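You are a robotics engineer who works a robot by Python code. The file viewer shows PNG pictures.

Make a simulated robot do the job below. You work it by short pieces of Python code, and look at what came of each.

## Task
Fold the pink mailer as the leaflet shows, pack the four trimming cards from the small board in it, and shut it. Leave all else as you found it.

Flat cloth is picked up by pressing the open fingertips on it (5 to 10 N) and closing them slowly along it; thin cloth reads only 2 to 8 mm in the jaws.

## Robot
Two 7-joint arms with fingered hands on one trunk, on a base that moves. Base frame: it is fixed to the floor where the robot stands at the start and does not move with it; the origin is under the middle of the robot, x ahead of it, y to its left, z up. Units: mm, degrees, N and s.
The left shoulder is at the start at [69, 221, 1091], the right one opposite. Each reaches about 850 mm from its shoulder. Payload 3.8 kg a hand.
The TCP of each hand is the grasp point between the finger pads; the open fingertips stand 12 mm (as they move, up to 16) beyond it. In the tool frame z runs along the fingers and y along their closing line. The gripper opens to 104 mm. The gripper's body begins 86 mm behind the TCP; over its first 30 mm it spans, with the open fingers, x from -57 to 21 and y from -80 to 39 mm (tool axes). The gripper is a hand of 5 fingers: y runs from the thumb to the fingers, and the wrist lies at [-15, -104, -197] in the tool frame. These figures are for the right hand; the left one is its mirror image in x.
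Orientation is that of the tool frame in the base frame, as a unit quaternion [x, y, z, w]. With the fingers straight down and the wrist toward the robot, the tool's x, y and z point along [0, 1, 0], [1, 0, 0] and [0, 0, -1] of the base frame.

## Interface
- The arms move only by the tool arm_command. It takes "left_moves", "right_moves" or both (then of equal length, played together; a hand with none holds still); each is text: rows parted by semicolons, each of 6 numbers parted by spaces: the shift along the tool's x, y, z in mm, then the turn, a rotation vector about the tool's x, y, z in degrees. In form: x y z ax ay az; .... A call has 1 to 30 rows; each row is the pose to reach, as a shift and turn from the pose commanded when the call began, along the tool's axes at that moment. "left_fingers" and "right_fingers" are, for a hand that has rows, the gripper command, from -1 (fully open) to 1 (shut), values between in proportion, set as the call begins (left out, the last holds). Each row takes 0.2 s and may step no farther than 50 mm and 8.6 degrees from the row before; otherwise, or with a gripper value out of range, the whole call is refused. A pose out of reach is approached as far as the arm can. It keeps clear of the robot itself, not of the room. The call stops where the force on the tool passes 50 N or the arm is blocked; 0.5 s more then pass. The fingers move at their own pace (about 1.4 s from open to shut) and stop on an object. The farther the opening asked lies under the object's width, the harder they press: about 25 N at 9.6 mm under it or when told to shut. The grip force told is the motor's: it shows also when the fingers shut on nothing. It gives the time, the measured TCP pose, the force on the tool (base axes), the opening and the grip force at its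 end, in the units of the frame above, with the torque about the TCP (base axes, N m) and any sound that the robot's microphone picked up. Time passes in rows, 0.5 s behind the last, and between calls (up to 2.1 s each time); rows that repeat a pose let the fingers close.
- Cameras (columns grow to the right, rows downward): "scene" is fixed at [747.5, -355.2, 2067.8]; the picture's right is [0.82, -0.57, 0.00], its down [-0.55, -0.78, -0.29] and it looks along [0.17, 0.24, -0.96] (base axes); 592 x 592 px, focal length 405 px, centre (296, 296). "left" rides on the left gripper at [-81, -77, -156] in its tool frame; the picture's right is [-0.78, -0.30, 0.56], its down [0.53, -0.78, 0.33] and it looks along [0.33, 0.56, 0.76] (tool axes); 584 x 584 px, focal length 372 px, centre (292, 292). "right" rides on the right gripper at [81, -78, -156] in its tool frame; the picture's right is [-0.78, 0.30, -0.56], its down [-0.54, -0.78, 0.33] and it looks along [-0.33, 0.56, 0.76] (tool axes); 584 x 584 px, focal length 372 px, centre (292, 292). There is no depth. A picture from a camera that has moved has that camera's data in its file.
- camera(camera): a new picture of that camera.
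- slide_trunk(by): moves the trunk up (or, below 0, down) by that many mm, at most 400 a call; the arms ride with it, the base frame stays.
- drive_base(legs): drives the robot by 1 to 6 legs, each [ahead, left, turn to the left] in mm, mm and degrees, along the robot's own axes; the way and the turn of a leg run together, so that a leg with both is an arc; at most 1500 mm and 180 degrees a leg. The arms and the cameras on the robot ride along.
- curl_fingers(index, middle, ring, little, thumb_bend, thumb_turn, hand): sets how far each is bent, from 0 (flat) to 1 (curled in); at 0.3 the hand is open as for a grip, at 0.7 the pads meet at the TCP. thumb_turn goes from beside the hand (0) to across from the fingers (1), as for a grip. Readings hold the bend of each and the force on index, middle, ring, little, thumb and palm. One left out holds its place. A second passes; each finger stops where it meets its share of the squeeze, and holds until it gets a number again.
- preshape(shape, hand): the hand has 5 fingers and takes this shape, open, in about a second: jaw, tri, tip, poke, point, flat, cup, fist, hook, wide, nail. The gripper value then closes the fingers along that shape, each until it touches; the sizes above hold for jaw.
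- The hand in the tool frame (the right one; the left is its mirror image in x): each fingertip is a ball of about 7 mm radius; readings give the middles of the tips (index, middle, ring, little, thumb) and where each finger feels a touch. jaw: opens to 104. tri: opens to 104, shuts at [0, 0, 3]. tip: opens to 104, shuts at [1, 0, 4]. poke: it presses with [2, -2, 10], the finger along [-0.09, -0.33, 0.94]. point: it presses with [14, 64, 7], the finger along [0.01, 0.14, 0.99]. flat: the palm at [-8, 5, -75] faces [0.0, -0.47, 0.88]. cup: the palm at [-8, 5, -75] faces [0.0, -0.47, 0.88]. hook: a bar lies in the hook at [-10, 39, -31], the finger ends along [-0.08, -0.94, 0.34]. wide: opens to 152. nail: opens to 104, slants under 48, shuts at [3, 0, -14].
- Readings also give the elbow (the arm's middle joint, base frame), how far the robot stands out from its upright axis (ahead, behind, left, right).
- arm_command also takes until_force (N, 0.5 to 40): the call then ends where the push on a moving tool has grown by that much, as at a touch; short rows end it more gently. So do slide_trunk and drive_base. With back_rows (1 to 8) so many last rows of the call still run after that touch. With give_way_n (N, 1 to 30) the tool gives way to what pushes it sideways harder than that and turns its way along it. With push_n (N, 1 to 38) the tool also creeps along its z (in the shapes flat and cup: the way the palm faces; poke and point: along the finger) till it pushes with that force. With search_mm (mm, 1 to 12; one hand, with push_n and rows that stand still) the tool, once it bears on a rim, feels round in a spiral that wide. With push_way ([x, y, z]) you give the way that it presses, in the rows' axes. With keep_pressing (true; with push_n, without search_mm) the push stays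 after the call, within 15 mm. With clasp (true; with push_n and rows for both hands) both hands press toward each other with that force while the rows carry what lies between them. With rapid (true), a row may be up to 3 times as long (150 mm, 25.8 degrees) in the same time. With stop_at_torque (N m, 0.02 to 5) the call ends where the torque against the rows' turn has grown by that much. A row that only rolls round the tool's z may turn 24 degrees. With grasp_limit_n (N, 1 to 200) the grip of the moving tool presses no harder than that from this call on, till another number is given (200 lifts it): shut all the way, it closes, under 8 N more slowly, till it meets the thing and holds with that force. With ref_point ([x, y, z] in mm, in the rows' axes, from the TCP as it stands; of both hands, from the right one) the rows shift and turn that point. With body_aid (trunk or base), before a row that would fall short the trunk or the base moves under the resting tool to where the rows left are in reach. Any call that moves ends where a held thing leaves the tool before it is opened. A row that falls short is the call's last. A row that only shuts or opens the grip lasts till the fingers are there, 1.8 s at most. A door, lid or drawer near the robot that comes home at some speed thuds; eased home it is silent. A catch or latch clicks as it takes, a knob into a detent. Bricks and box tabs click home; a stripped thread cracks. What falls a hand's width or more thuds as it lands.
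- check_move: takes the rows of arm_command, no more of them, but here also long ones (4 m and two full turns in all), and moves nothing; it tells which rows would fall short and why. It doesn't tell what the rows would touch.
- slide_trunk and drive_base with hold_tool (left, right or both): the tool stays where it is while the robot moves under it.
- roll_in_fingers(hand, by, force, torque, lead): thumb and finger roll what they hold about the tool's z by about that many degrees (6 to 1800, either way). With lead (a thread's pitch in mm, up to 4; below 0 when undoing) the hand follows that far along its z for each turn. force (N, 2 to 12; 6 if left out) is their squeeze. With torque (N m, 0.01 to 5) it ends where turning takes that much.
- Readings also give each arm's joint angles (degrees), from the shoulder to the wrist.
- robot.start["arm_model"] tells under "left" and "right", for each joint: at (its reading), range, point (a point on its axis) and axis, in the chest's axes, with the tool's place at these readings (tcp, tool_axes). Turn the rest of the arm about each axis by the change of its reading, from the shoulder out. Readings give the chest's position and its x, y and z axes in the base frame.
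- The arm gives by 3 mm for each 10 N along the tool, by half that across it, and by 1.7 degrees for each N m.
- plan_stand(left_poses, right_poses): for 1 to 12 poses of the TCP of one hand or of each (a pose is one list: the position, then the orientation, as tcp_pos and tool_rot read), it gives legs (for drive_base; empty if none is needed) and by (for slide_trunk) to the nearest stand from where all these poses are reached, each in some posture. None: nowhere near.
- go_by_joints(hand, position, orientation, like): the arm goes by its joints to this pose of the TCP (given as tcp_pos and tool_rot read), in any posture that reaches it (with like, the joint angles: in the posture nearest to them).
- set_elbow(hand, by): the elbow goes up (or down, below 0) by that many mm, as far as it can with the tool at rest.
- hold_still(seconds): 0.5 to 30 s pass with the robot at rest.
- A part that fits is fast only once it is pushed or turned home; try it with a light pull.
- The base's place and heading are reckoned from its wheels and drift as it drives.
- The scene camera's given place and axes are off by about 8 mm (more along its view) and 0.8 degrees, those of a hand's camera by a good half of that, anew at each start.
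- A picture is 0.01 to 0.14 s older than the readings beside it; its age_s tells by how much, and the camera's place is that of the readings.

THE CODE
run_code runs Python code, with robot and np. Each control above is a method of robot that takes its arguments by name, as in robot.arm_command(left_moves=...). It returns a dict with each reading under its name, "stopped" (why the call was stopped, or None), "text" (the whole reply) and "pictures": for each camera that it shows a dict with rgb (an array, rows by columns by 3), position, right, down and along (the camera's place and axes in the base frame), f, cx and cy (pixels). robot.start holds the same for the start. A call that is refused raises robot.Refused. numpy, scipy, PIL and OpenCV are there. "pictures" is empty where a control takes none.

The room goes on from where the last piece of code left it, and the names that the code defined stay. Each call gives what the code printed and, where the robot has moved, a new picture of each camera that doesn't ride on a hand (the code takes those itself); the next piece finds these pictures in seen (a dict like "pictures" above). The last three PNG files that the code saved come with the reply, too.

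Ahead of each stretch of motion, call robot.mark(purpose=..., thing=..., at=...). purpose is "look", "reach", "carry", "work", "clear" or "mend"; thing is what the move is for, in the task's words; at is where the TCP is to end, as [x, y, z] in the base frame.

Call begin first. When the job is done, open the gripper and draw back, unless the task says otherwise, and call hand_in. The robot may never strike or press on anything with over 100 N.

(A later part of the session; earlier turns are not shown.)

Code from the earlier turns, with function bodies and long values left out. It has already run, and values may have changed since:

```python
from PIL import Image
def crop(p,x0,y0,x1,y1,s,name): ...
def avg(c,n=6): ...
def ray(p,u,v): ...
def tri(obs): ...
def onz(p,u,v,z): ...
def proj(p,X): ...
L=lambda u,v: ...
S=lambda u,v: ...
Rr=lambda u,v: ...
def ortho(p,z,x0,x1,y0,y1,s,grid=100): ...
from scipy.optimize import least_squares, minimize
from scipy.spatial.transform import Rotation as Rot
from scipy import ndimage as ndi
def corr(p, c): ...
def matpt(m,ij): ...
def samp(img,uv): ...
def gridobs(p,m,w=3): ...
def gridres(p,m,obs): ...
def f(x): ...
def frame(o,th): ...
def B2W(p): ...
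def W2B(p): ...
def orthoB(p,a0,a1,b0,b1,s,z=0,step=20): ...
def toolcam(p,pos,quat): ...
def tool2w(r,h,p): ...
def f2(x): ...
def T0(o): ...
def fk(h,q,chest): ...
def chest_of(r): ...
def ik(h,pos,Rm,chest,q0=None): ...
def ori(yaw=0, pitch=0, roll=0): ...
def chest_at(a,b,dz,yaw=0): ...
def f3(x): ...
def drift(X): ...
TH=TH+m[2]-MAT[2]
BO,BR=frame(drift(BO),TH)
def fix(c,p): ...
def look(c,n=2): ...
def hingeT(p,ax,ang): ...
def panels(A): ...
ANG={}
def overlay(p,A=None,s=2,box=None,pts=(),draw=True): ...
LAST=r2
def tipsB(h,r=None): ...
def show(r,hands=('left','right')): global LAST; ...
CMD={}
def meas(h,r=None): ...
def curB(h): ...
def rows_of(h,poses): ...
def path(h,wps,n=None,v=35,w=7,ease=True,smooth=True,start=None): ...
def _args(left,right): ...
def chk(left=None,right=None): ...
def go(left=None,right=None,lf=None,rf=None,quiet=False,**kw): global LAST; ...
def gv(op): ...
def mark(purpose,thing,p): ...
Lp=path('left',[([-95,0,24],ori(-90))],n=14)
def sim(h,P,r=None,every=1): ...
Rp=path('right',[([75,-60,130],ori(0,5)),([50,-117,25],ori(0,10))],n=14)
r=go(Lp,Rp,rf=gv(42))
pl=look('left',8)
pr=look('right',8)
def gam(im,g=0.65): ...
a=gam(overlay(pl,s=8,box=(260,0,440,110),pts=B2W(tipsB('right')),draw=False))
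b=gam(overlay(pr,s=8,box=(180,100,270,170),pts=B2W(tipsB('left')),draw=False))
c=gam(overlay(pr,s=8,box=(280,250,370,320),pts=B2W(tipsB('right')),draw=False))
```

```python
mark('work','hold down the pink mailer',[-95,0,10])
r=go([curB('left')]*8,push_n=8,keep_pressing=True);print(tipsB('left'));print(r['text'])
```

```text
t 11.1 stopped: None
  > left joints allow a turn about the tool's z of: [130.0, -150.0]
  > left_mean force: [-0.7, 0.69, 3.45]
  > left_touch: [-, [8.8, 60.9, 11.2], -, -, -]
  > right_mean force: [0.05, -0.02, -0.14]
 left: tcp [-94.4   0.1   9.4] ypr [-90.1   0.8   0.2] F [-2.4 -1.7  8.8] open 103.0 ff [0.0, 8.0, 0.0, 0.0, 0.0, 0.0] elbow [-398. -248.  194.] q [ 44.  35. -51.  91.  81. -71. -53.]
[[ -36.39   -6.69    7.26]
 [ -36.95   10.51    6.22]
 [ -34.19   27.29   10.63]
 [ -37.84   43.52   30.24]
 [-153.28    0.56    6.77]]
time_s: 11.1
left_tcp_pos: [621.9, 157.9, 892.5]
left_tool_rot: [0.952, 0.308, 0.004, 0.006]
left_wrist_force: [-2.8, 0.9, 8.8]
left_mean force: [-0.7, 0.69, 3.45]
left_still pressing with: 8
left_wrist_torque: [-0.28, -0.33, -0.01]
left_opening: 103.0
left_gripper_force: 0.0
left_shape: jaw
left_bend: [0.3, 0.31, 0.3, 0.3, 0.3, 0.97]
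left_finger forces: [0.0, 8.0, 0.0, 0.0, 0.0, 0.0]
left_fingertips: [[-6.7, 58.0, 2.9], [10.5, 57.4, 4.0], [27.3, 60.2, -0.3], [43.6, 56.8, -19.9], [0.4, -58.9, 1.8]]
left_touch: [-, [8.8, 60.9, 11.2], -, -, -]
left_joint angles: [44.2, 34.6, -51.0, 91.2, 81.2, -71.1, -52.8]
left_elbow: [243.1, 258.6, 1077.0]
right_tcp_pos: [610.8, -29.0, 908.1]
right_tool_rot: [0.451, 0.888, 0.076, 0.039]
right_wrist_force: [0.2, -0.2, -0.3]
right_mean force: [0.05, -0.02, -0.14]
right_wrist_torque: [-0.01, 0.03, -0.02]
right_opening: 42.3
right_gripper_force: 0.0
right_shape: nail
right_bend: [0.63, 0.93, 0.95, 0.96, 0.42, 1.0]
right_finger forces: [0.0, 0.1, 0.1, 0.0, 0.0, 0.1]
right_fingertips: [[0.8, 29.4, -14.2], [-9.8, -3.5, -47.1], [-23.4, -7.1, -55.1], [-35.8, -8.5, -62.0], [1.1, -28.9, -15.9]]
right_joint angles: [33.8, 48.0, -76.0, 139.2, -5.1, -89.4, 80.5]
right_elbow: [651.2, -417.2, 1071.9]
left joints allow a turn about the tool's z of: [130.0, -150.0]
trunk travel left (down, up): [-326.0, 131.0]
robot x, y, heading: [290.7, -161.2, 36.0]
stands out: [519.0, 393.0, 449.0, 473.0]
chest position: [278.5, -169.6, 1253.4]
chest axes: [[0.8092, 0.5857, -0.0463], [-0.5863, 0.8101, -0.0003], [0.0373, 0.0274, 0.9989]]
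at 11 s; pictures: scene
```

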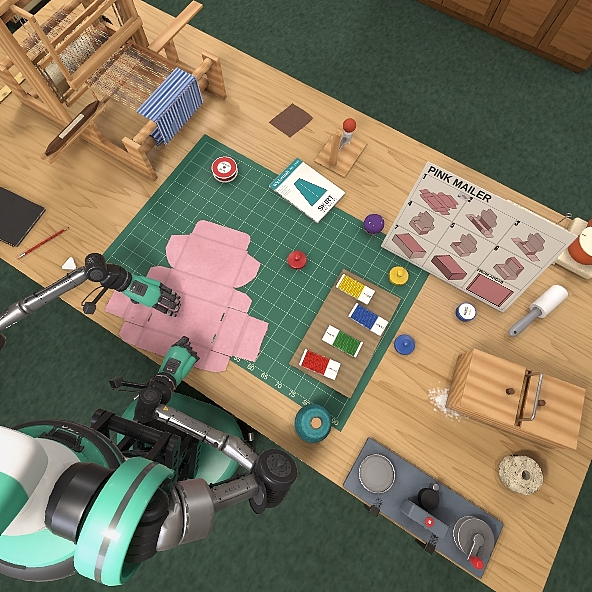

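```python
p0,Rb=curB('left');Rn=Rb@Rot.from_euler('x',-1.5,degrees=True).as_matrix()
tm=np.array([10.5,57.4,4.0]);pn=p0+Rb@tm-Rn@tm
print((pn+Rn@np.array([0.4,-58.9,1.8]))-(p0+Rb@np.array([0.4,-58.9,1.8])))
assert (pn+Rn@np.array([0.4,-58.9,1.8]))[2]<(p0+Rb@np.array([0.4,-58.9,1.8]))[2]
r=go(path('left',[(pn,Rn)],n=2,ease=False)+[(pn,Rn)]*2,push_n=10,keep_pressing=True);print(tipsB('left'))
```

```text
[ 0.02  0.01 -3.05]
t 12.1 stopped: None
  > left joints allow a turn about the tool's z of: [130.0, -160.0]
  > left_mean force: [-2.17, 0.38, 9.35]
  > left_touch: [-, [8.6, 62.1, 12.0], -, -, [-0.5, -60.2, 7.4]]
  > right_mean force: [-0.17, 0.0, 0.18]
 left: tcp [-94.   -1.4   8.7] ypr [-90.3   2.    0.1] F [-1.3 -1.   9.7] open 103.9 ff [0.0, 5.6, 0.0, 0.1, 3.6, 0.1] elbow [-401. -249.  188.] q [ 44.  35. -50.  91.  82. -71. -54.]
[[ -35.94   -8.35    7.76]
 [ -34.62    9.44    7.03]
 [ -33.68   25.63   11.09]
 [ -37.66   41.92   30.58]
 [-153.91   -0.95    5.94]]
at 12 s; pictures: scene
```

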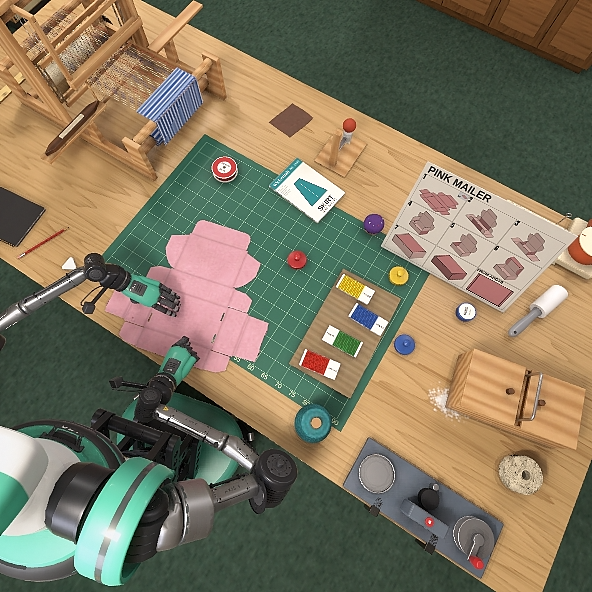

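```python
def tipT(h,i): return np.array(LAST[h+'_fingertips'][i],float)
def at(tip,Rm,tt): return (np.array(tip,float)-Rm@tt,Rm)
TT=tipT('right',4)
mark('reach','front wall of the pink mailer',at([35,-141,5],ori(0,5),TT)[0])
r=go(right=path('right',[at([35,-141,11],ori(0,5),TT)],n=3));print(tipsB('right')[[0,4]])
r=go(right=[curB('right')]*8,push_n=3);print(tipsB('right')[[0,4]])
pl=look('left',4);pr=look('right',4)
Image.fromarray(np.hstack([gam(overlay(pl,s=5,box=(300,0,500,160),draw=False)),gam(overlay(pr,s=5,box=(180,320,380,480),draw=False))])).save('z.png')
```

```text
t 13.2 stopped: None
  > right joints allow a turn about the tool's z of: [60.0, -270.0]
  > left_touch: [-, [9.2, 61.9, 11.1], -, -, [0.2, -59.6, 6.8]]
 right: tcp [  37.2 -111.2   -1.9] ypr [0.1 5.  0.2] F [ 0.7 -0.4  0.3] open 42.3 ff [0.0, 0.0, 0.1, 0.0, 0.0, 0.0] elbow [ 373. -305.  176.] q [ 34.  44. -75. 133.  -0. -88.  79.]
[[  36.41  -83.2    14.81]
 [  36.23 -141.43   11.4 ]]
t 15.3 stopped: None
  > right joints allow a turn about the tool's z of: [40.0, -270.0]
  > left_mean force: [-1.04, 0.58, 9.73]
  > left_touch: [-, [9.0, 63.2, 12.1], -, -, [-0.1, -60.0, 8.0]]
  > right_mean force: [0.33, 0.01, 1.57]
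  > right_touch: [-, -, -, -, [-3.4, -31.5, -6.7]]
 right: tcp [  36.4 -112.2   -8. ] ypr [0.1 5.  0.2] F [-0.8  0.3  3. ] open 42.9 ff [0.0, 0.0, 0.0, 0.0, 2.7, 0.0] elbow [ 374. -309.  177.] q [ 33.  44. -75. 132.  -1. -87.  80.]
[[  35.57  -84.2     8.71]
 [  35.39 -142.42    5.3 ]]
at 15 s; pictures: scene, z.png
```

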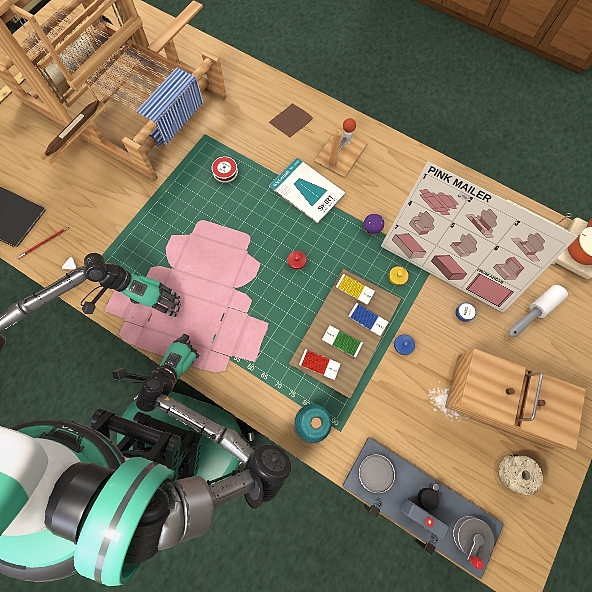

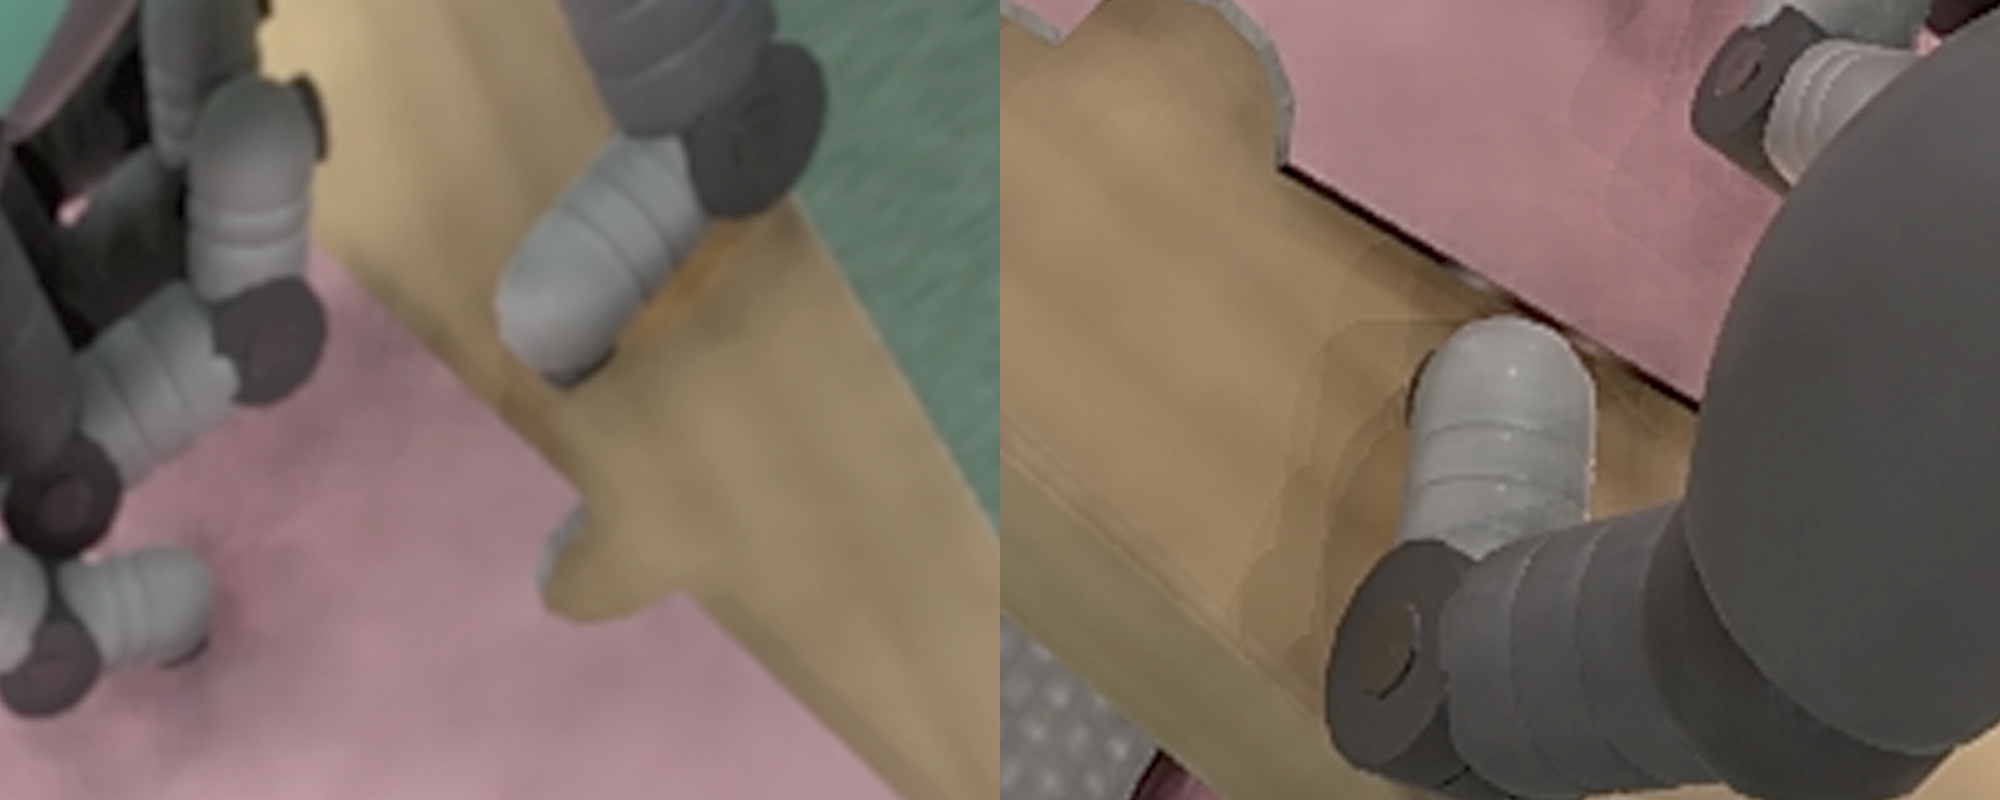

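```python
def touchB(h,r=None):
    r=r or LAST;t=r.get(h+'_touch')
    return None if not t else [None if x in (None,'-') else W2B(tool2w(r,h,x)).round(1).tolist() for x in t]
print(LAST.get('right_touch'))
p0,Rb=curB('right');mark('work','front wall of the pink mailer',p0+[0,11,0])
r=go(right=path('right',[(p0+[0,11,0],Rb)],n=6,ease=False),until_force=4.5);print(tipsB('right')[[0,4]],touchB('right'))
pl=look('left',4);pr=look('right',4)
Image.fromarray(np.hstack([gam(overlay(pl,s=5,box=(300,0,500,160),draw=False)),gam(overlay(pr,s=5,box=(180,320,380,480),draw=False))])).save('z.png')
```

```text
[None, None, None, None, [-3.4, -31.5, -6.7]]
t 16.6 stopped: stopped in row 4 (right hand): the force on the tool changed by as much as was asked; the commanded pose now lies on the row's line, as far along as the tool got
  > right joints allow a turn about the tool's z of: [40.0, -270.0]
  > stopped in row 4 (right hand): the force on the tool changed by as much as was asked; the commanded pose now lies on the row's line, as far along as the tool got
  > left_touch: [-, [9.1, 62.4, 11.3], -, -, [0.1, -59.3, 7.1]]
  > right_touch: [-, -, -, -, [-0.9, -31.2, -6.7]]
 right: tcp [  36.8 -108.6   -5.9] ypr [0.1 5.  0.2] F [-0.2  0.5  3.1] open 42.7 ff [0.0, 0.0, 0.0, 0.0, 2.7, 0.0] elbow [ 371. -305.  174.] q [ 33.  44. -75. 132.  -1. -87.  79.]
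[[  35.99  -80.55   10.81]
 [  35.   -139.69    6.32]] [None, None, None, None, [37.8, -140.3, -2.0]]
at 17 s; pictures: scene, z.png
```

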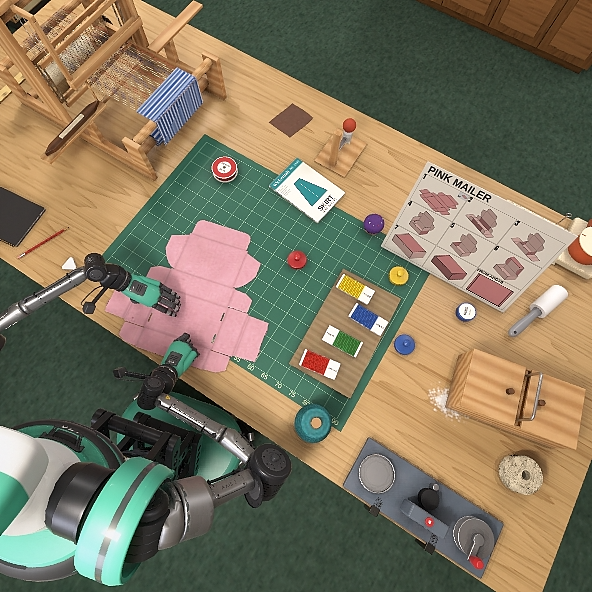

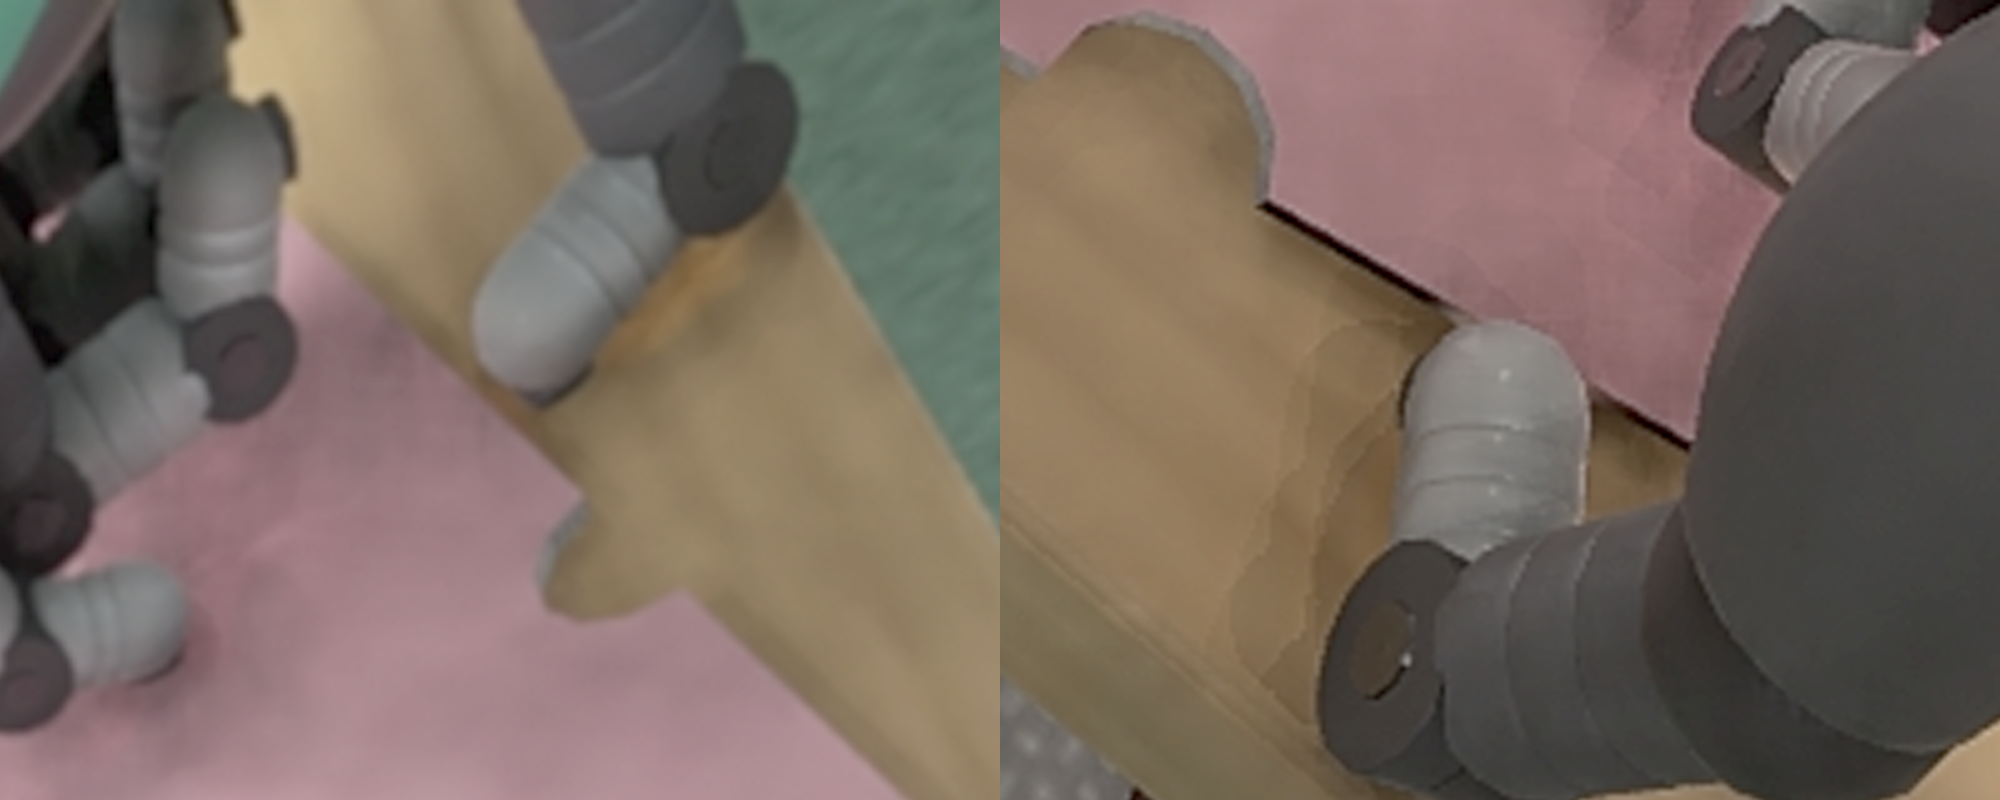

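```python
p0,Rb=curB('right')
r=go(right=path('right',[(p0+[0,1.5,0.6],Rb),(p0+[0,7,0.6],Rb)],n=5,ease=False),until_force=7);print(tipsB('right')[[0,4]],touchB('right'),r['right_touch'])
pl=look('left',4);pr=look('right',4)
Image.fromarray(np.hstack([gam(overlay(pl,s=7,box=(340,10,480,140),draw=False)),gam(overlay(pr,s=7,box=(210,330,350,460),draw=False))])).save('z.png')
```

```text
t 18.1 stopped: None
  > right joints allow a turn about the tool's z of: [40.0, -260.0]
  > left_touch: [-, [9.3, 62.0, 12.3], -, -, [0.2, -60.4, 7.3]]
  > right_touch: [-, -, -, -, [-2.3, -28.3, -7.5]]
 right: tcp [  35.2 -103.1   -7.3] ypr [0.2 4.9 0.2] F [ 1.  -4.9  3.5] open 42.9 ff [0.0, 0.1, 0.0, 0.0, 6.5, 0.0] elbow [ 373. -304.  175.] q [ 34.  44. -74. 131.   0. -86.  79.]
[[  34.36  -75.05    9.36]
 [  33.83 -134.17    4.77]] [None, None, None, None, [37.6, -131.9, -2.3]] [None, None, None, None, [-2.3, -28.3, -7.5]]
at 18 s; pictures: scene, z.png
```

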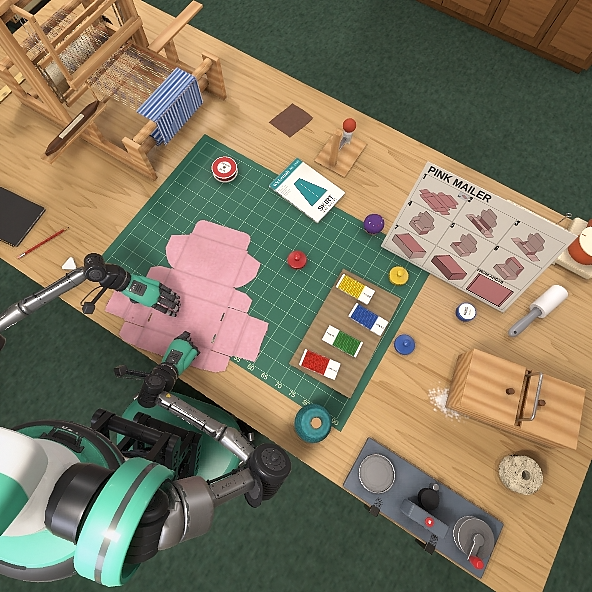

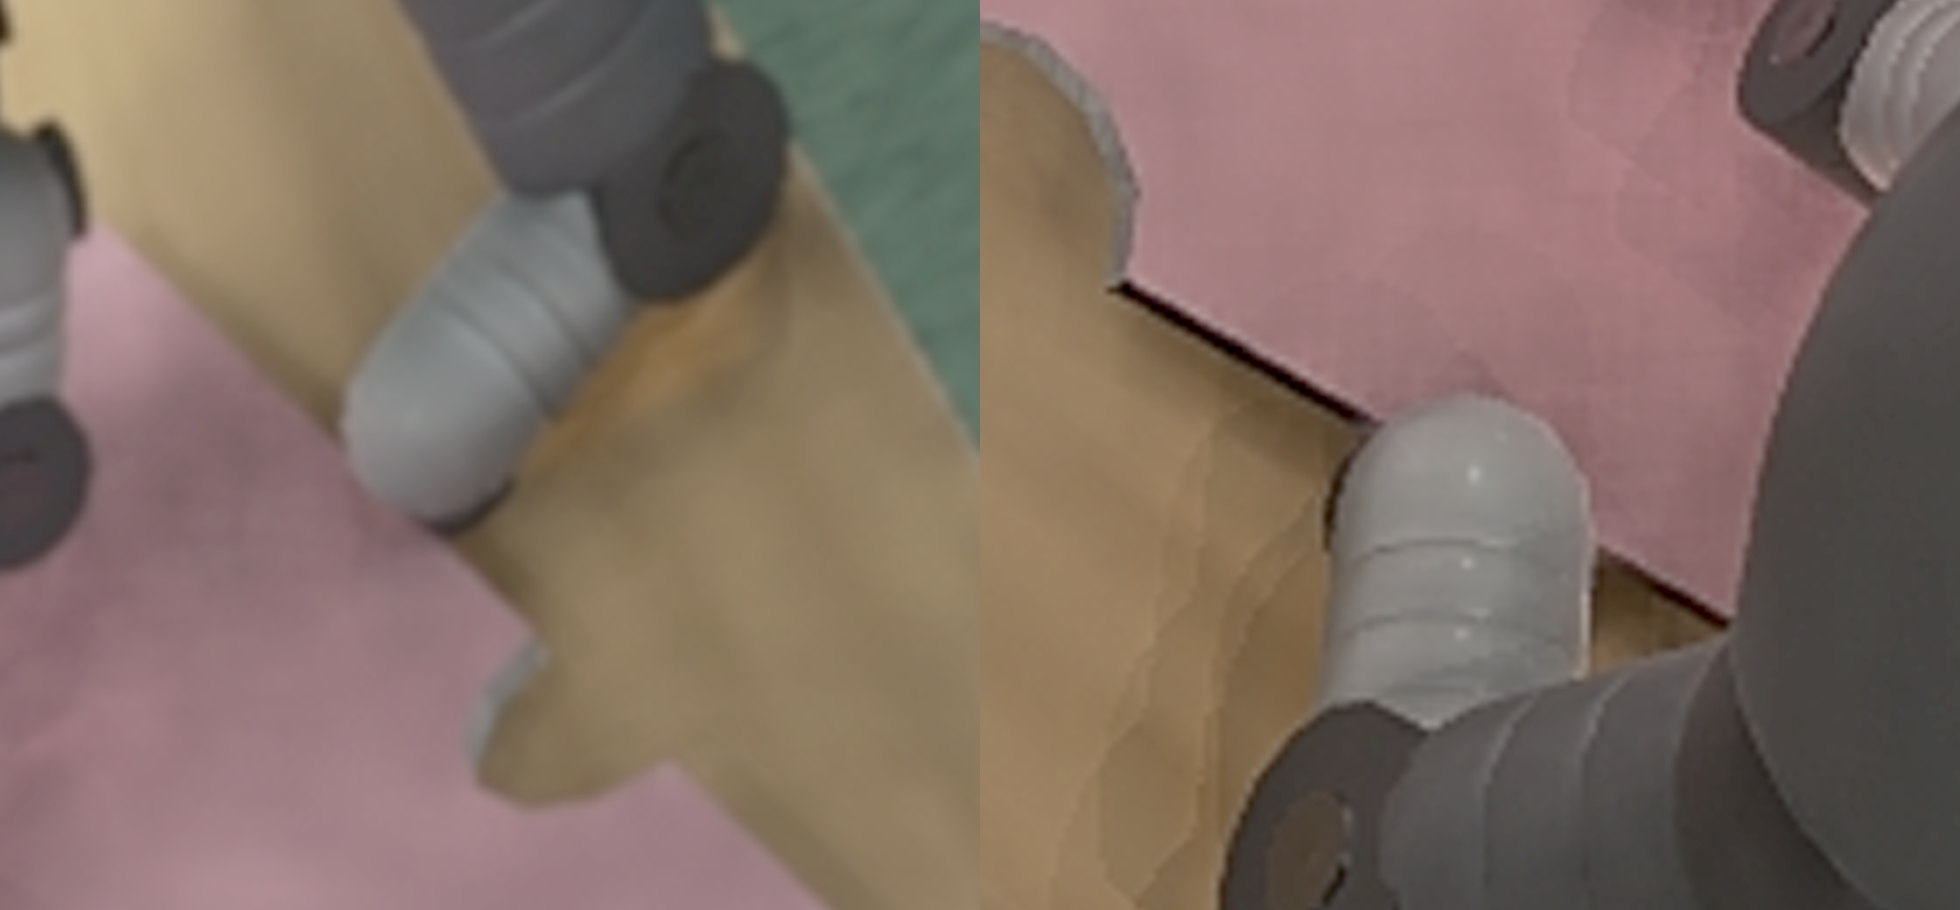

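```python
p0,Rb=curB('right');PF0=p0.copy()
arc=lambda th,ex=0:(PF0+np.array([0,62.5*(1-np.cos(np.radians(th)))+ex,62.5*np.sin(np.radians(th))]),Rb)
mark('work','front wall of the pink mailer',arc(20)[0])
r=go(right=[arc(1,0.6),arc(3,0.7),arc(6,0.7),arc(10,0.6),arc(15,0.5),arc(20,0.4)]);print(tipsB('right')[[0,4]],touchB('right'),r['right_touch'])
pl=look('left',2);pr=look('right',2)
Image.fromarray(np.hstack([gam(overlay(pl,s=1.6,draw=False)),gam(overlay(pr,s=1.6,draw=False))])).save('z.png')
```

```text
t 19.8 stopped: None
  > right joints allow a turn about the tool's z of: [60.0, -260.0]
  > left_touch: [-, [7.8, 60.7, 12.2], -, -, [-3.0, -64.3, 8.2]]
 right: tcp [ 36.7 -97.6  13. ] ypr [0.  5.1 0.3] F [-0.8 -0.1 -0.8] open 42.5 ff [0.0, 0.0, 0.1, 0.1, 0.1, 0.0] elbow [ 372. -298.  179.] q [ 35.  43. -72. 133.   3. -88.  77.]
Traceback (most recent call last):
  File "code26", line 5, in <module>
    r=go(right=[arc(1,0.6),arc(3,0.7),arc(6,0.7),arc(10,0.6),arc(15,0.5),arc(20,0.4)]);print(tipsB('right')[[0,4]],touchB('right'),r['right_touch'])
                                                                                                                                   ~^^^^^^^^^^^^^^^
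KeyError: 'right_touch'
at 20 s; pictures: scene
```

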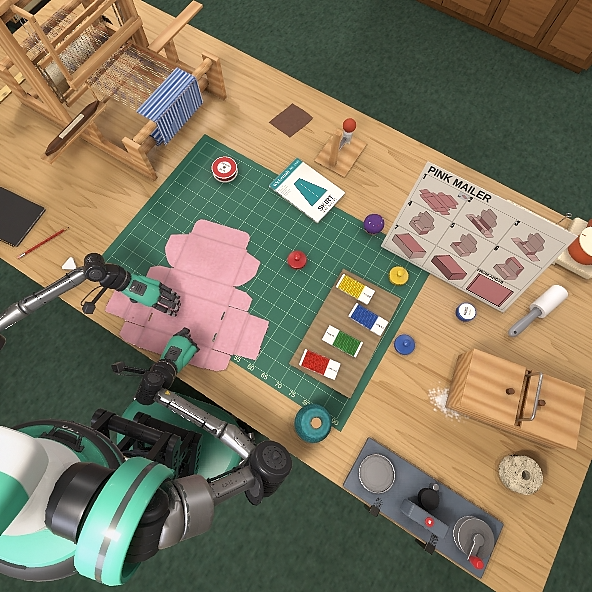

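```python
pl=look('left',2);pr=look('right',2)
Image.fromarray(np.hstack([gam(overlay(pl,s=1.6)),gam(overlay(pr,s=1.6))])).save('z.png')
```

```text
at 22 s; pictures: z.png
```

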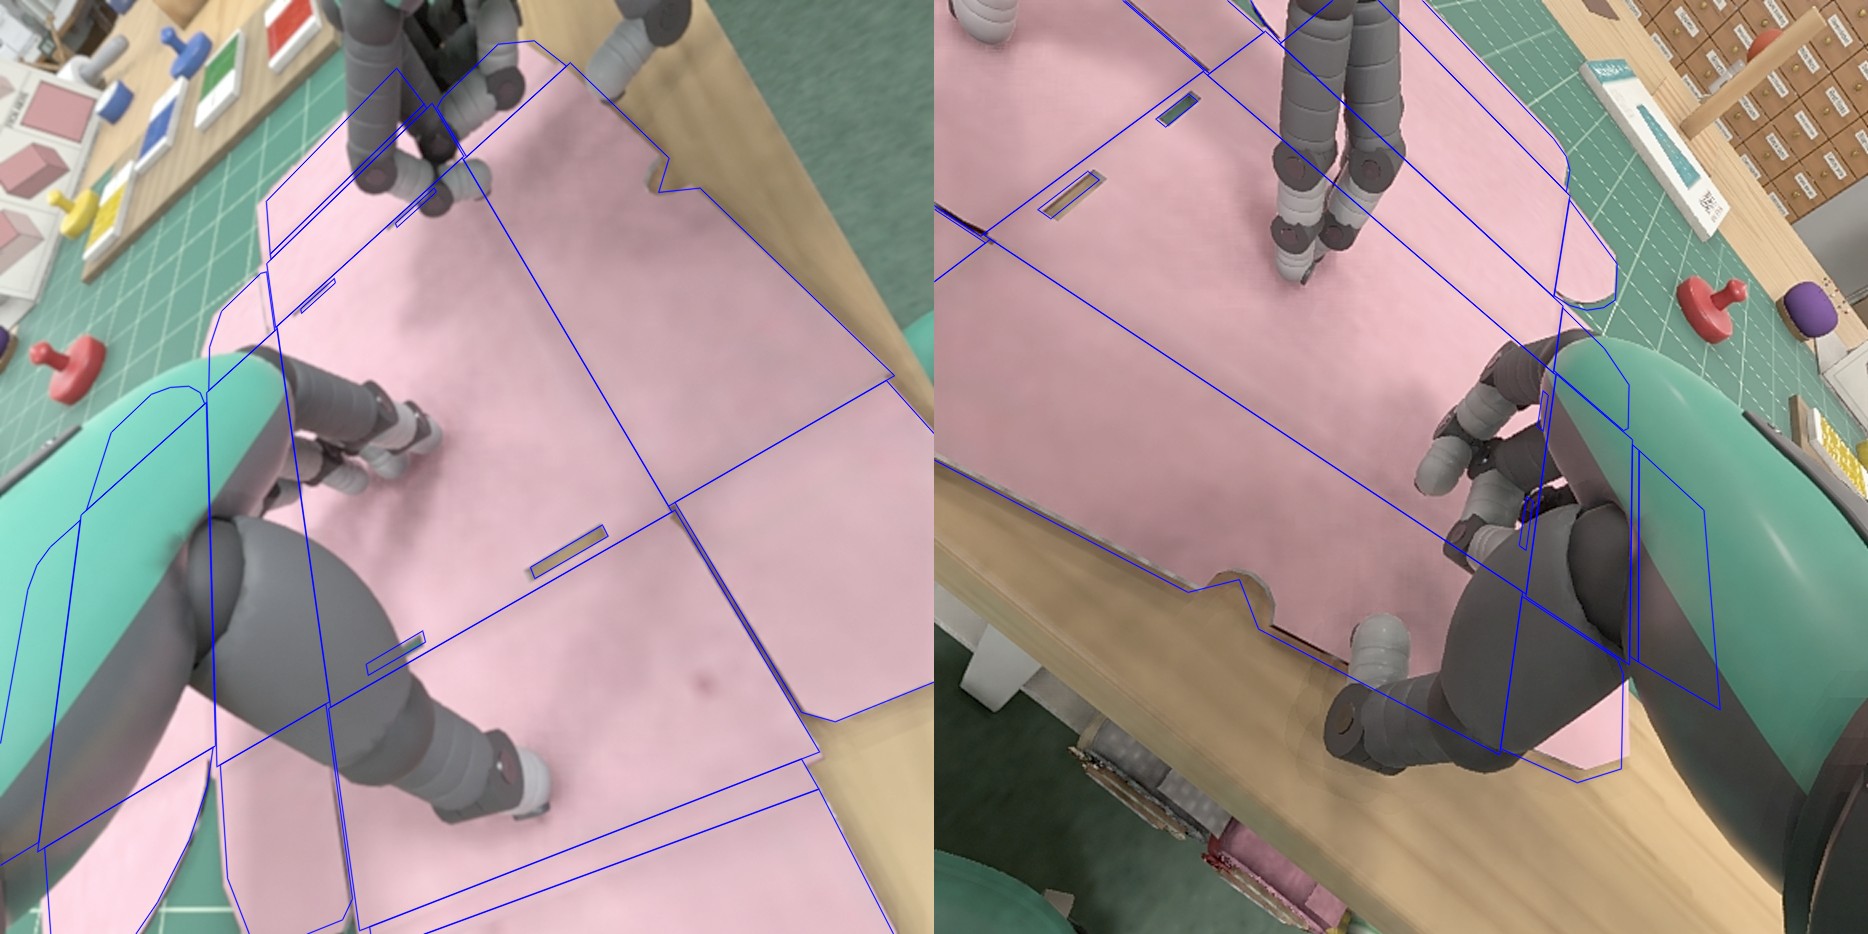

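```python
def pinkness(rgb):
    x=rgb.astype(float)+3;s=x.sum(2)
    return np.minimum((x[...,0]-x[...,1])/s*1.0,(x[...,2]-x[...,1])/s*2+0.03)
def outline_samples(A,names=None,step=6):
    out=[]
    for n,P in panels(A).items():
        if names and n not in names: continue
        for i in range(len(P)):
            a,b=P[i],P[(i+1)%len(P)];k=max(1,int(np.linalg.norm(b-a)/step))
            for t in (np.arange(k)+.5)/k: out.append((n,i,t))
    return out
def samples3d(A,S_):
    O=panels(A);X=np.array([O[n][i]*(1-t)+O[n][(i+1)%len(O[n])]*t for n,i,t in S_]);D=np.array([O[n][(i+1)%len(O[n])]-O[n][i] for n,i,t in S_]);return X,D/np.linalg.norm(D,axis=1)[:,None]
def fitbox(pics,A=None,free=(),pose=True,w=(10,6,4,3),names=None,apply=True):
    global BO,BR,TH
    A=dict(ANG if A is None else A);S_=outline_samples(A,names);x=np.r_[0,0,0,[A.get(k,0) for k in free]].astype(float)
    def world(x):
        AA=dict(A);AA.update(dict(zip(free,x[3:])));X,D=samples3d(AA,S_);o,Rm=frame(B2W([x[0],x[1],0]),TH+x[2]);return o+X@Rm.T,D@Rm.T
    PK=[(ndi.gaussian_filter(pinkness(p['rgb']),0.7),p['rgb'].astype(float)) for p in pics]
    for ww in w:
        X,D=world(x);OB=[]
        for p,(pk,rgb) in zip(pics,PK):
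            z=(X-p['position'])@p['along'];u=proj(p,X);d=proj(p,X+D)-u;d/=np.linalg.norm(d,axis=1)[:,None]+1e-9;nn=np.c_[-d[:,1],d[:,0]]
            W_=ww if p['f']<400 else min(ww,3)
            s=np.arange(-W_-2,W_+2.1,0.5);uv=u[:,None]+s[None,:,None]*nn[:,None]
            ok=(z>30)&(uv.min((1,2))>2)&(uv.max((1,2))<pk.shape[0]-2)
            pr=samp(pk,uv);g=abs(pr[:,4:]-pr[:,:-4]);k=np.clip(g.argmax(1),1,g.shape[1]-2);I=np.arange(len(k))
            hi=np.maximum(pr[I,np.clip(k-2,0,None)],pr[I,np.clip(k+6,None,len(s)-1)]);lo=np.minimum(pr[I,np.clip(k-2,0,None)],pr[I,np.clip(k+6,None,len(s)-1)])
            ok&=(g[I,k]>0.035)&(hi>0.035)&(lo<-0.02)
            den=g[I,k-1]-2*g[I,k]+g[I,k+1];off=s[k+2]+0.25*np.clip((g[I,k-1]-g[I,k+1])/(den-1e-9),-2,2)
            OB.append((ok,u+off[:,None]*nn,nn))
        x0=x.copy()
        def res(x):
            X,_=world(x);return np.concatenate([((proj(p,X[ok])-q[ok])*nn[ok]).sum(1) for p,(ok,q,nn) in zip(pics,OB)]+[x[:3]*(0.01 if pose else 100),(x[3:]-x0[3:])*0.02])
        s_=least_squares(res,x,loss='cauchy',f_scale=1.5);x=s_.x
    print('fit',x[:3].round(1),dict(zip(free,x[3:].round(0).tolist())),'n',[int(o[0].sum()) for o in OB],'med',np.median(abs(s_.fun)).round(2))
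    if apply:
        o=B2W([x[0],x[1],0]);TH=TH+x[2];BO,BR=frame(o,TH);ANG.update(A);ANG.update(dict(zip(free,x[3:].tolist())))
    return x
BO[2]=882.4
x=fitbox([pl,pr]);print(BO,TH,tipsB('right')[4],tipsB('left')[[1,4]])
Image.fromarray(np.hstack([gam(overlay(pl,s=1.3)),gam(overlay(pr,s=1.3))])).save('z.png')
TT=tipT('right',4)
Rp=path('right',[at([60,-142,22],ori(50,5),TT),at([70,-140,11],ori(97,5),TT)]);sim('right',Rp,every=3);t=chk(right=Rp)
```

```text
fit [0.7 1.2 0.6] {} n [141, 79] med 2.43
[678.65  81.58 882.4 ] 36.49981010445741 [  32.96 -128.16   26.07] [[ -35.81    9.51    8.82]
 [-153.14    0.42    8.15]]
1 [  36. -101.   16.] 0.0 [ 36.  46. -72. 134.   5. -84.  74.] elbow [ 378. -307.  188.] d 298
4 [  37. -109.   14.] 0.0 [ 38.  54. -73. 136.  12. -68.  62.] elbow [ 408. -318.  217.] d 289
7 [  38. -118.   11.] 0.0 [ 43.  62. -76. 135.  26. -50.  41.] elbow [ 430. -325.  249.] d 296
10 [  40. -127.    7.] 0.0 [ 51.  64. -82. 130.  52. -37.   7.] elbow [ 438. -318.  272.] d 318
13 [  40. -135.    3.] 0.0 [ 56.  63. -84. 124.  80. -39. -30.] elbow [ 433. -306.  276.] d 346
16 [  41. -142.   -1.] 0.0 [ 56.  59. -83. 118.  95. -47. -53.] elbow [ 422. -292.  269.] d 371
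check: every row is in reach
right fingertips at the last pose, as now bent (base frame): [[570.0, -15.0, 894.0], [602.0, -34.0, 924.0], [615.0, -27.0, 932.0], [625.0, -19.0, 939.0], [608.0, -57.0, 890.0]]
at 24 s; pictures: scene, z.png
```

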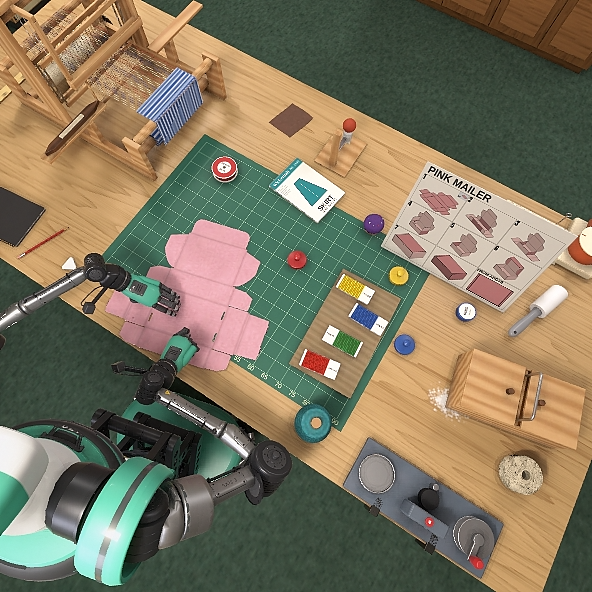

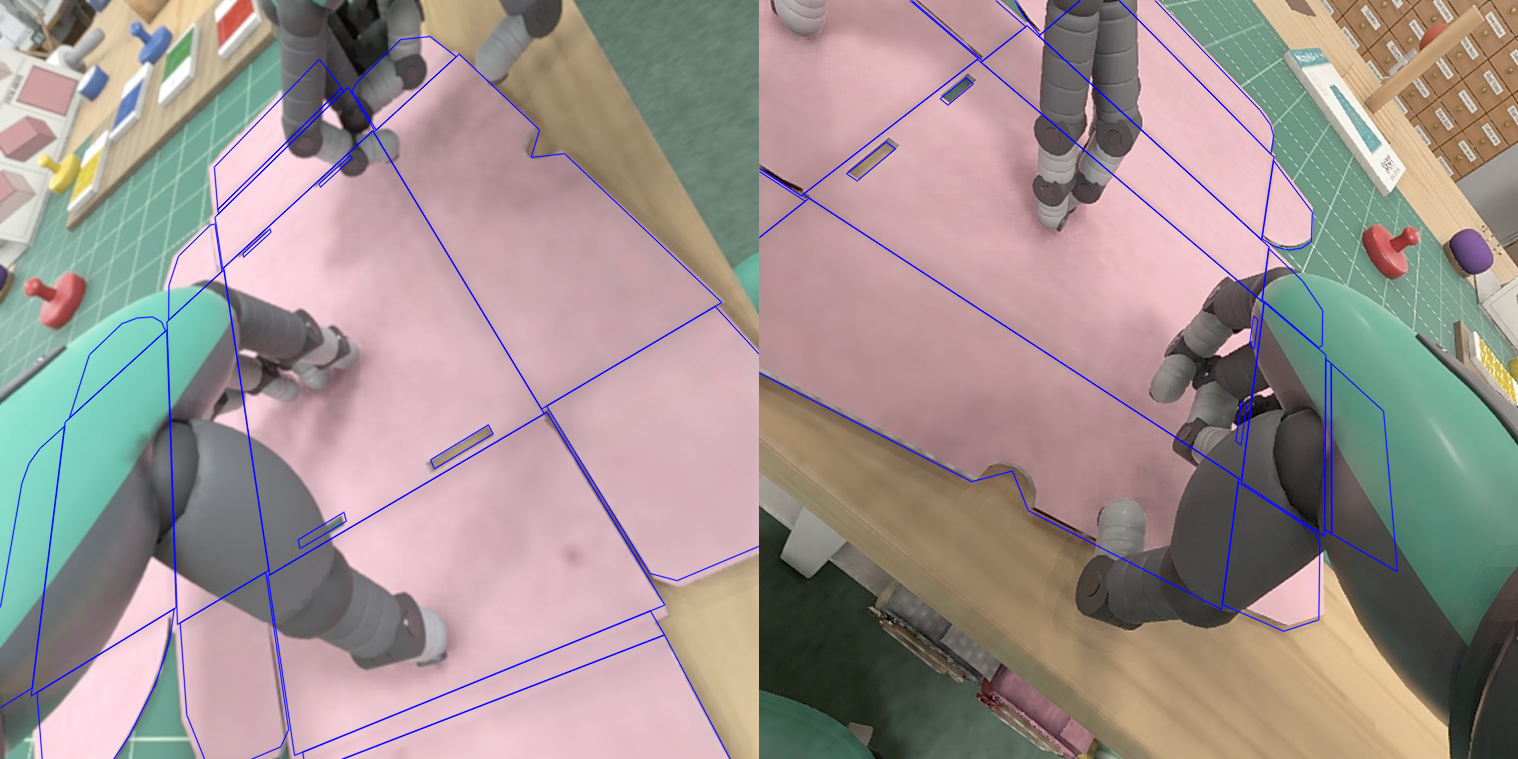

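```python
CMD['left']=meas('left')
mark('mend','front wall of the pink mailer',Rp[-1][0])
r=go([curB('left')]*3,push_n=17,keep_pressing=True)
r=go(right=Rp)
r=go(right=[curB('right')]*8,push_n=2);print(tipsB('right')[[0,4]],touchB('right'),r.get('right_touch'),r['right_fingertips'])
pl=look('left',4);pr=look('right',4)
Image.fromarray(np.hstack([gam(overlay(pl,s=5,box=(280,0,480,160),draw=False)),gam(overlay(pr,s=5,box=(200,300,400,460),draw=False))])).save('z.png')
```

```text
t 25.0 stopped: None
  > left joints allow a turn about the tool's z of: [130.0, -160.0]
  > left_mean force: [-0.7, 2.26, 14.89]
  > left_touch: [-, [7.8, 62.0, 10.9], -, -, [-3.6, -63.3, 7.3]]
  > right_mean force: [-0.12, 0.14, 0.05]
 left: tcp [-95.    0.4  10.5] ypr [-90.5   1.7   0.7] F [-2.6  0.3 15.4] open 95.5 ff [0.1, 8.6, 0.0, 0.0, 8.1, 0.0] elbow [-402. -248.  191.] q [ 44.  35. -50.  91.  82. -70. -54.]
t 29.3 stopped: None
  > right joints allow a turn about the tool's z of: [140.0, -170.0]
  > left_touch: [-, [7.9, 62.0, 12.1], -, -, [-3.2, -63.9, 8.0]]
 right: tcp [  40.4 -139.8   -5.7] ypr [96.8  4.6 -0.1] F [-0.5  0.1  0.7] open 42.5 ff [0.0, 0.1, 0.1, 0.1, 0.0, 0.0] elbow [ 423. -285.  274.] q [ 59.  58. -86. 117.  96. -45. -53.]
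t 31.2 stopped: None
  > right joints allow a turn about the tool's z of: [140.0, -170.0]
  > left_mean force: [-1.1, 2.55, 16.5]
  > left_touch: [-, [7.7, 62.5, 10.8], -, -, [-2.8, -63.8, 7.3]]
  > right_mean force: [0.05, 0.32, 1.2]
  > right_touch: [-, -, -, -, [-2.2, -31.5, -6.6]]
 right: tcp [  40.1 -140.7   -7.2] ypr [96.8  4.6  0. ] F [-0.2  0.   2.4] open 42.5 ff [0.0, 0.0, 0.1, 0.0, 3.1, 0.0] elbow [ 420. -285.  273.] q [ 59.  58. -87. 117.  96. -45. -53.]
[[  12.18 -144.8     9.3 ]
 [  70.56 -138.62    5.71]] [None, None, None, None, [71.5, -134.7, -3.1]] [None, None, None, None, [-2.2, -31.5, -6.6]] [[0.8, 29.4, -14.2], [-9.8, -3.5, -47.1], [-23.4, -7.1, -55.1], [-35.8, -8.5, -62.0], [1.6, -29.4, -15.3]]
at 32 s; pictures: scene, z.png
```

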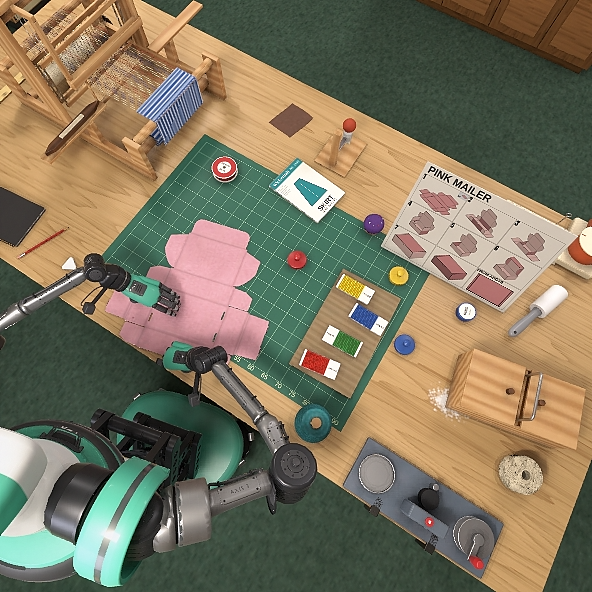

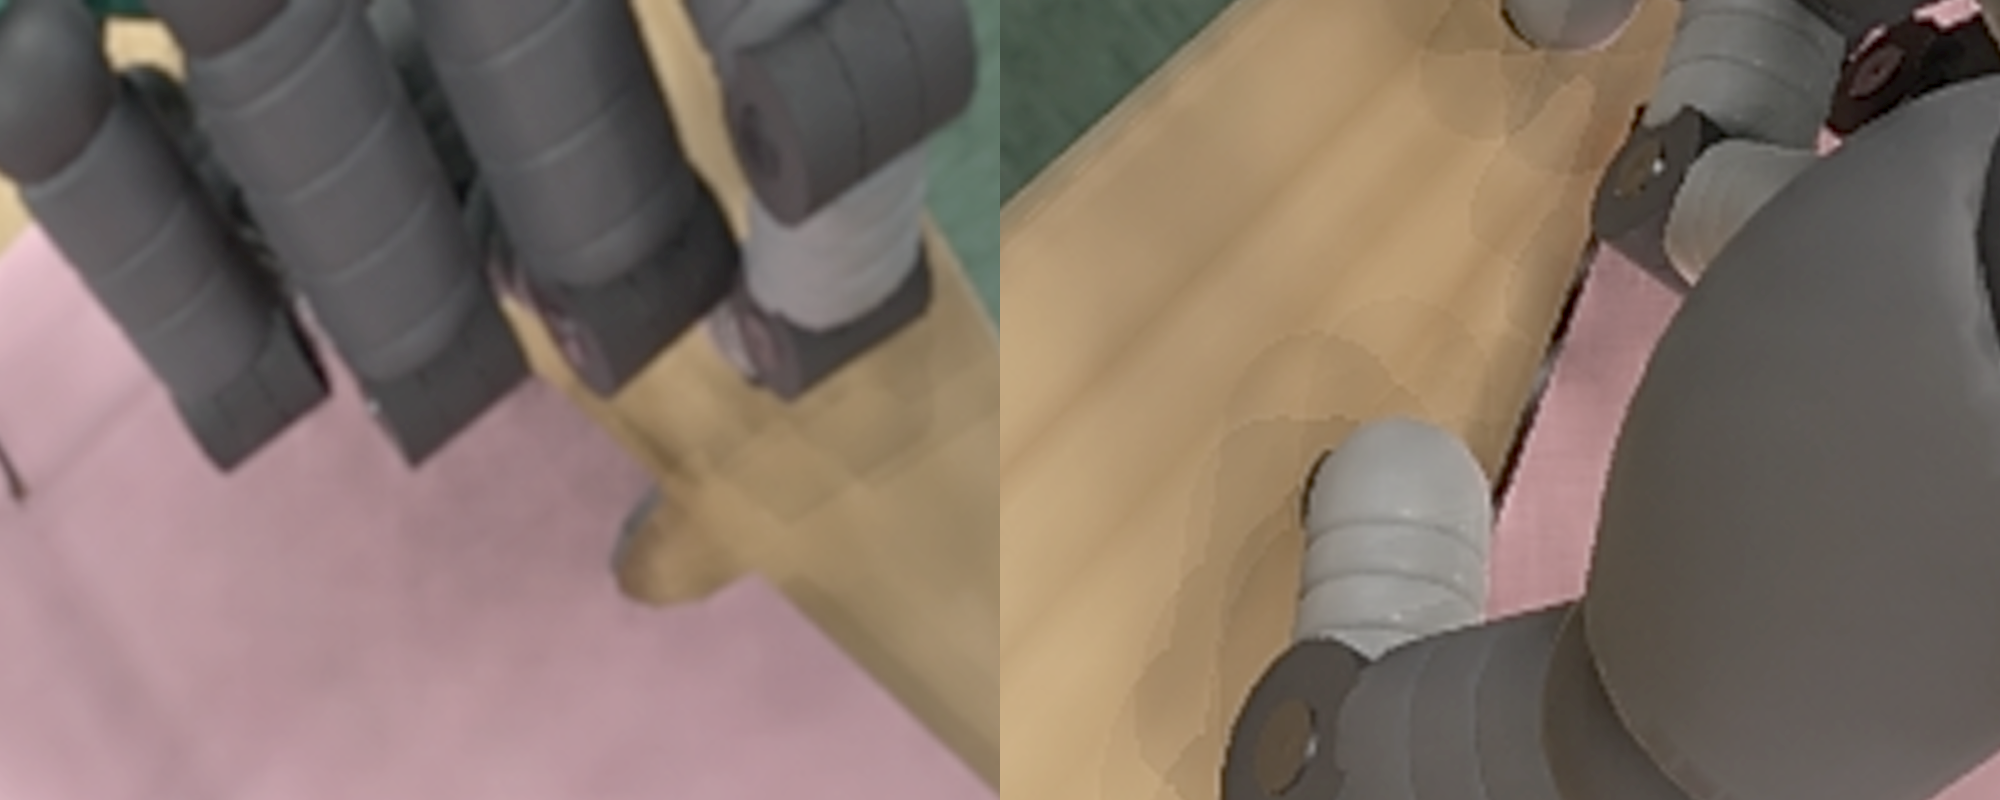

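```python
def way(h,d): 
    v=curB(h)[1].T@(np.array(d,float)/np.linalg.norm(d));return [float(x) for x in v]
p0,Rb=curB('right');mark('work','front wall of the pink mailer',p0+[0,6,7])
P=[(p0+[0,y,0.4],Rb) for y in (1,2.5,4,4,4,4,4)]
r=go(right=P,push_n=4.5,push_way=way('right',[0,1,0]));print(tipsB('right')[[0,4]],touchB('right'),r.get('right_touch'),r['right_fingertips'][4])
pr0=look('right',4)
p0,Rb=curB('right')
P=[(p0+[0,0.1*z,z],Rb) for z in (0.7,1.8,3.5,5.2,7)]
r=go(right=P,push_n=4,push_way=way('right',[0,1,0]));print(tipsB('right')[[0,4]],touchB('right'),r.get('right_touch'),r['right_fingertips'][4])
pl=look('left',4);pr=look('right',4)
Image.fromarray(np.hstack([gam(overlay(q,s=4,box=(220,300,380,460),draw=False)) for q in (pr0,pr)]+[gam(overlay(pl,s=4,box=(320,20,480,180)))])).save('z.png')
```

```text
t 33.5 stopped: None
  > right joints allow a turn about the tool's z of: [140.0, -160.0]
  > left_mean force: [-0.66, 2.94, 15.86]
  > left_touch: [-, [8.1, 62.3, 11.1], -, -, [-3.0, -64.2, 7.8]]
  > right_mean force: [-1.55, -1.3, 2.71]
  > right_touch: [-, -, -, -, [-1.4, -33.1, -9.4]]
 right: tcp [  41.9 -133.3   -7.2] ypr [96.6  4.6  0. ] F [-0.  -3.7  2.8] open 43.4 ff [0.0, 0.0, 0.0, 0.0, 4.5, 0.1] elbow [ 422. -284.  271.] q [ 59.  58. -86. 115.  97. -46. -54.]
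[[  14.   -137.34    9.3 ]
 [  72.39 -132.99    4.52]] [None, None, None, None, [75.3, -128.0, -0.5]] [None, None, None, None, [-1.4, -33.1, -9.4]] [3.2, -29.3, -14.1]
t 35.2 stopped: None
  > right joints allow a turn about the tool's z of: [140.0, -160.0]
  > left_touch: [-, [7.8, 61.9, 11.7], -, -, [-4.1, -64.2, 8.3]]
  > right_touch: [-, -, -, -, [-2.9, -31.8, -6.4]]
 right: tcp [  40.9 -132.8   -3.2] ypr [96.6  4.6  0.1] F [ 1.1 -5.3 -0.3] open 42.7 ff [0.0, 0.1, 0.1, 0.0, 3.9, 0.0] elbow [ 417. -281.  275.] q [ 60.  58. -86. 116.  97. -46. -54.]
[[  13.01 -136.82   13.32]
 [  71.42 -129.45    9.37]] [None, None, None, None, [72.6, -126.2, 0.6]] [None, None, None, None, [-2.9, -31.8, -6.4]] [0.2, -29.6, -15.0]
at 36 s; pictures: scene, z.png
```

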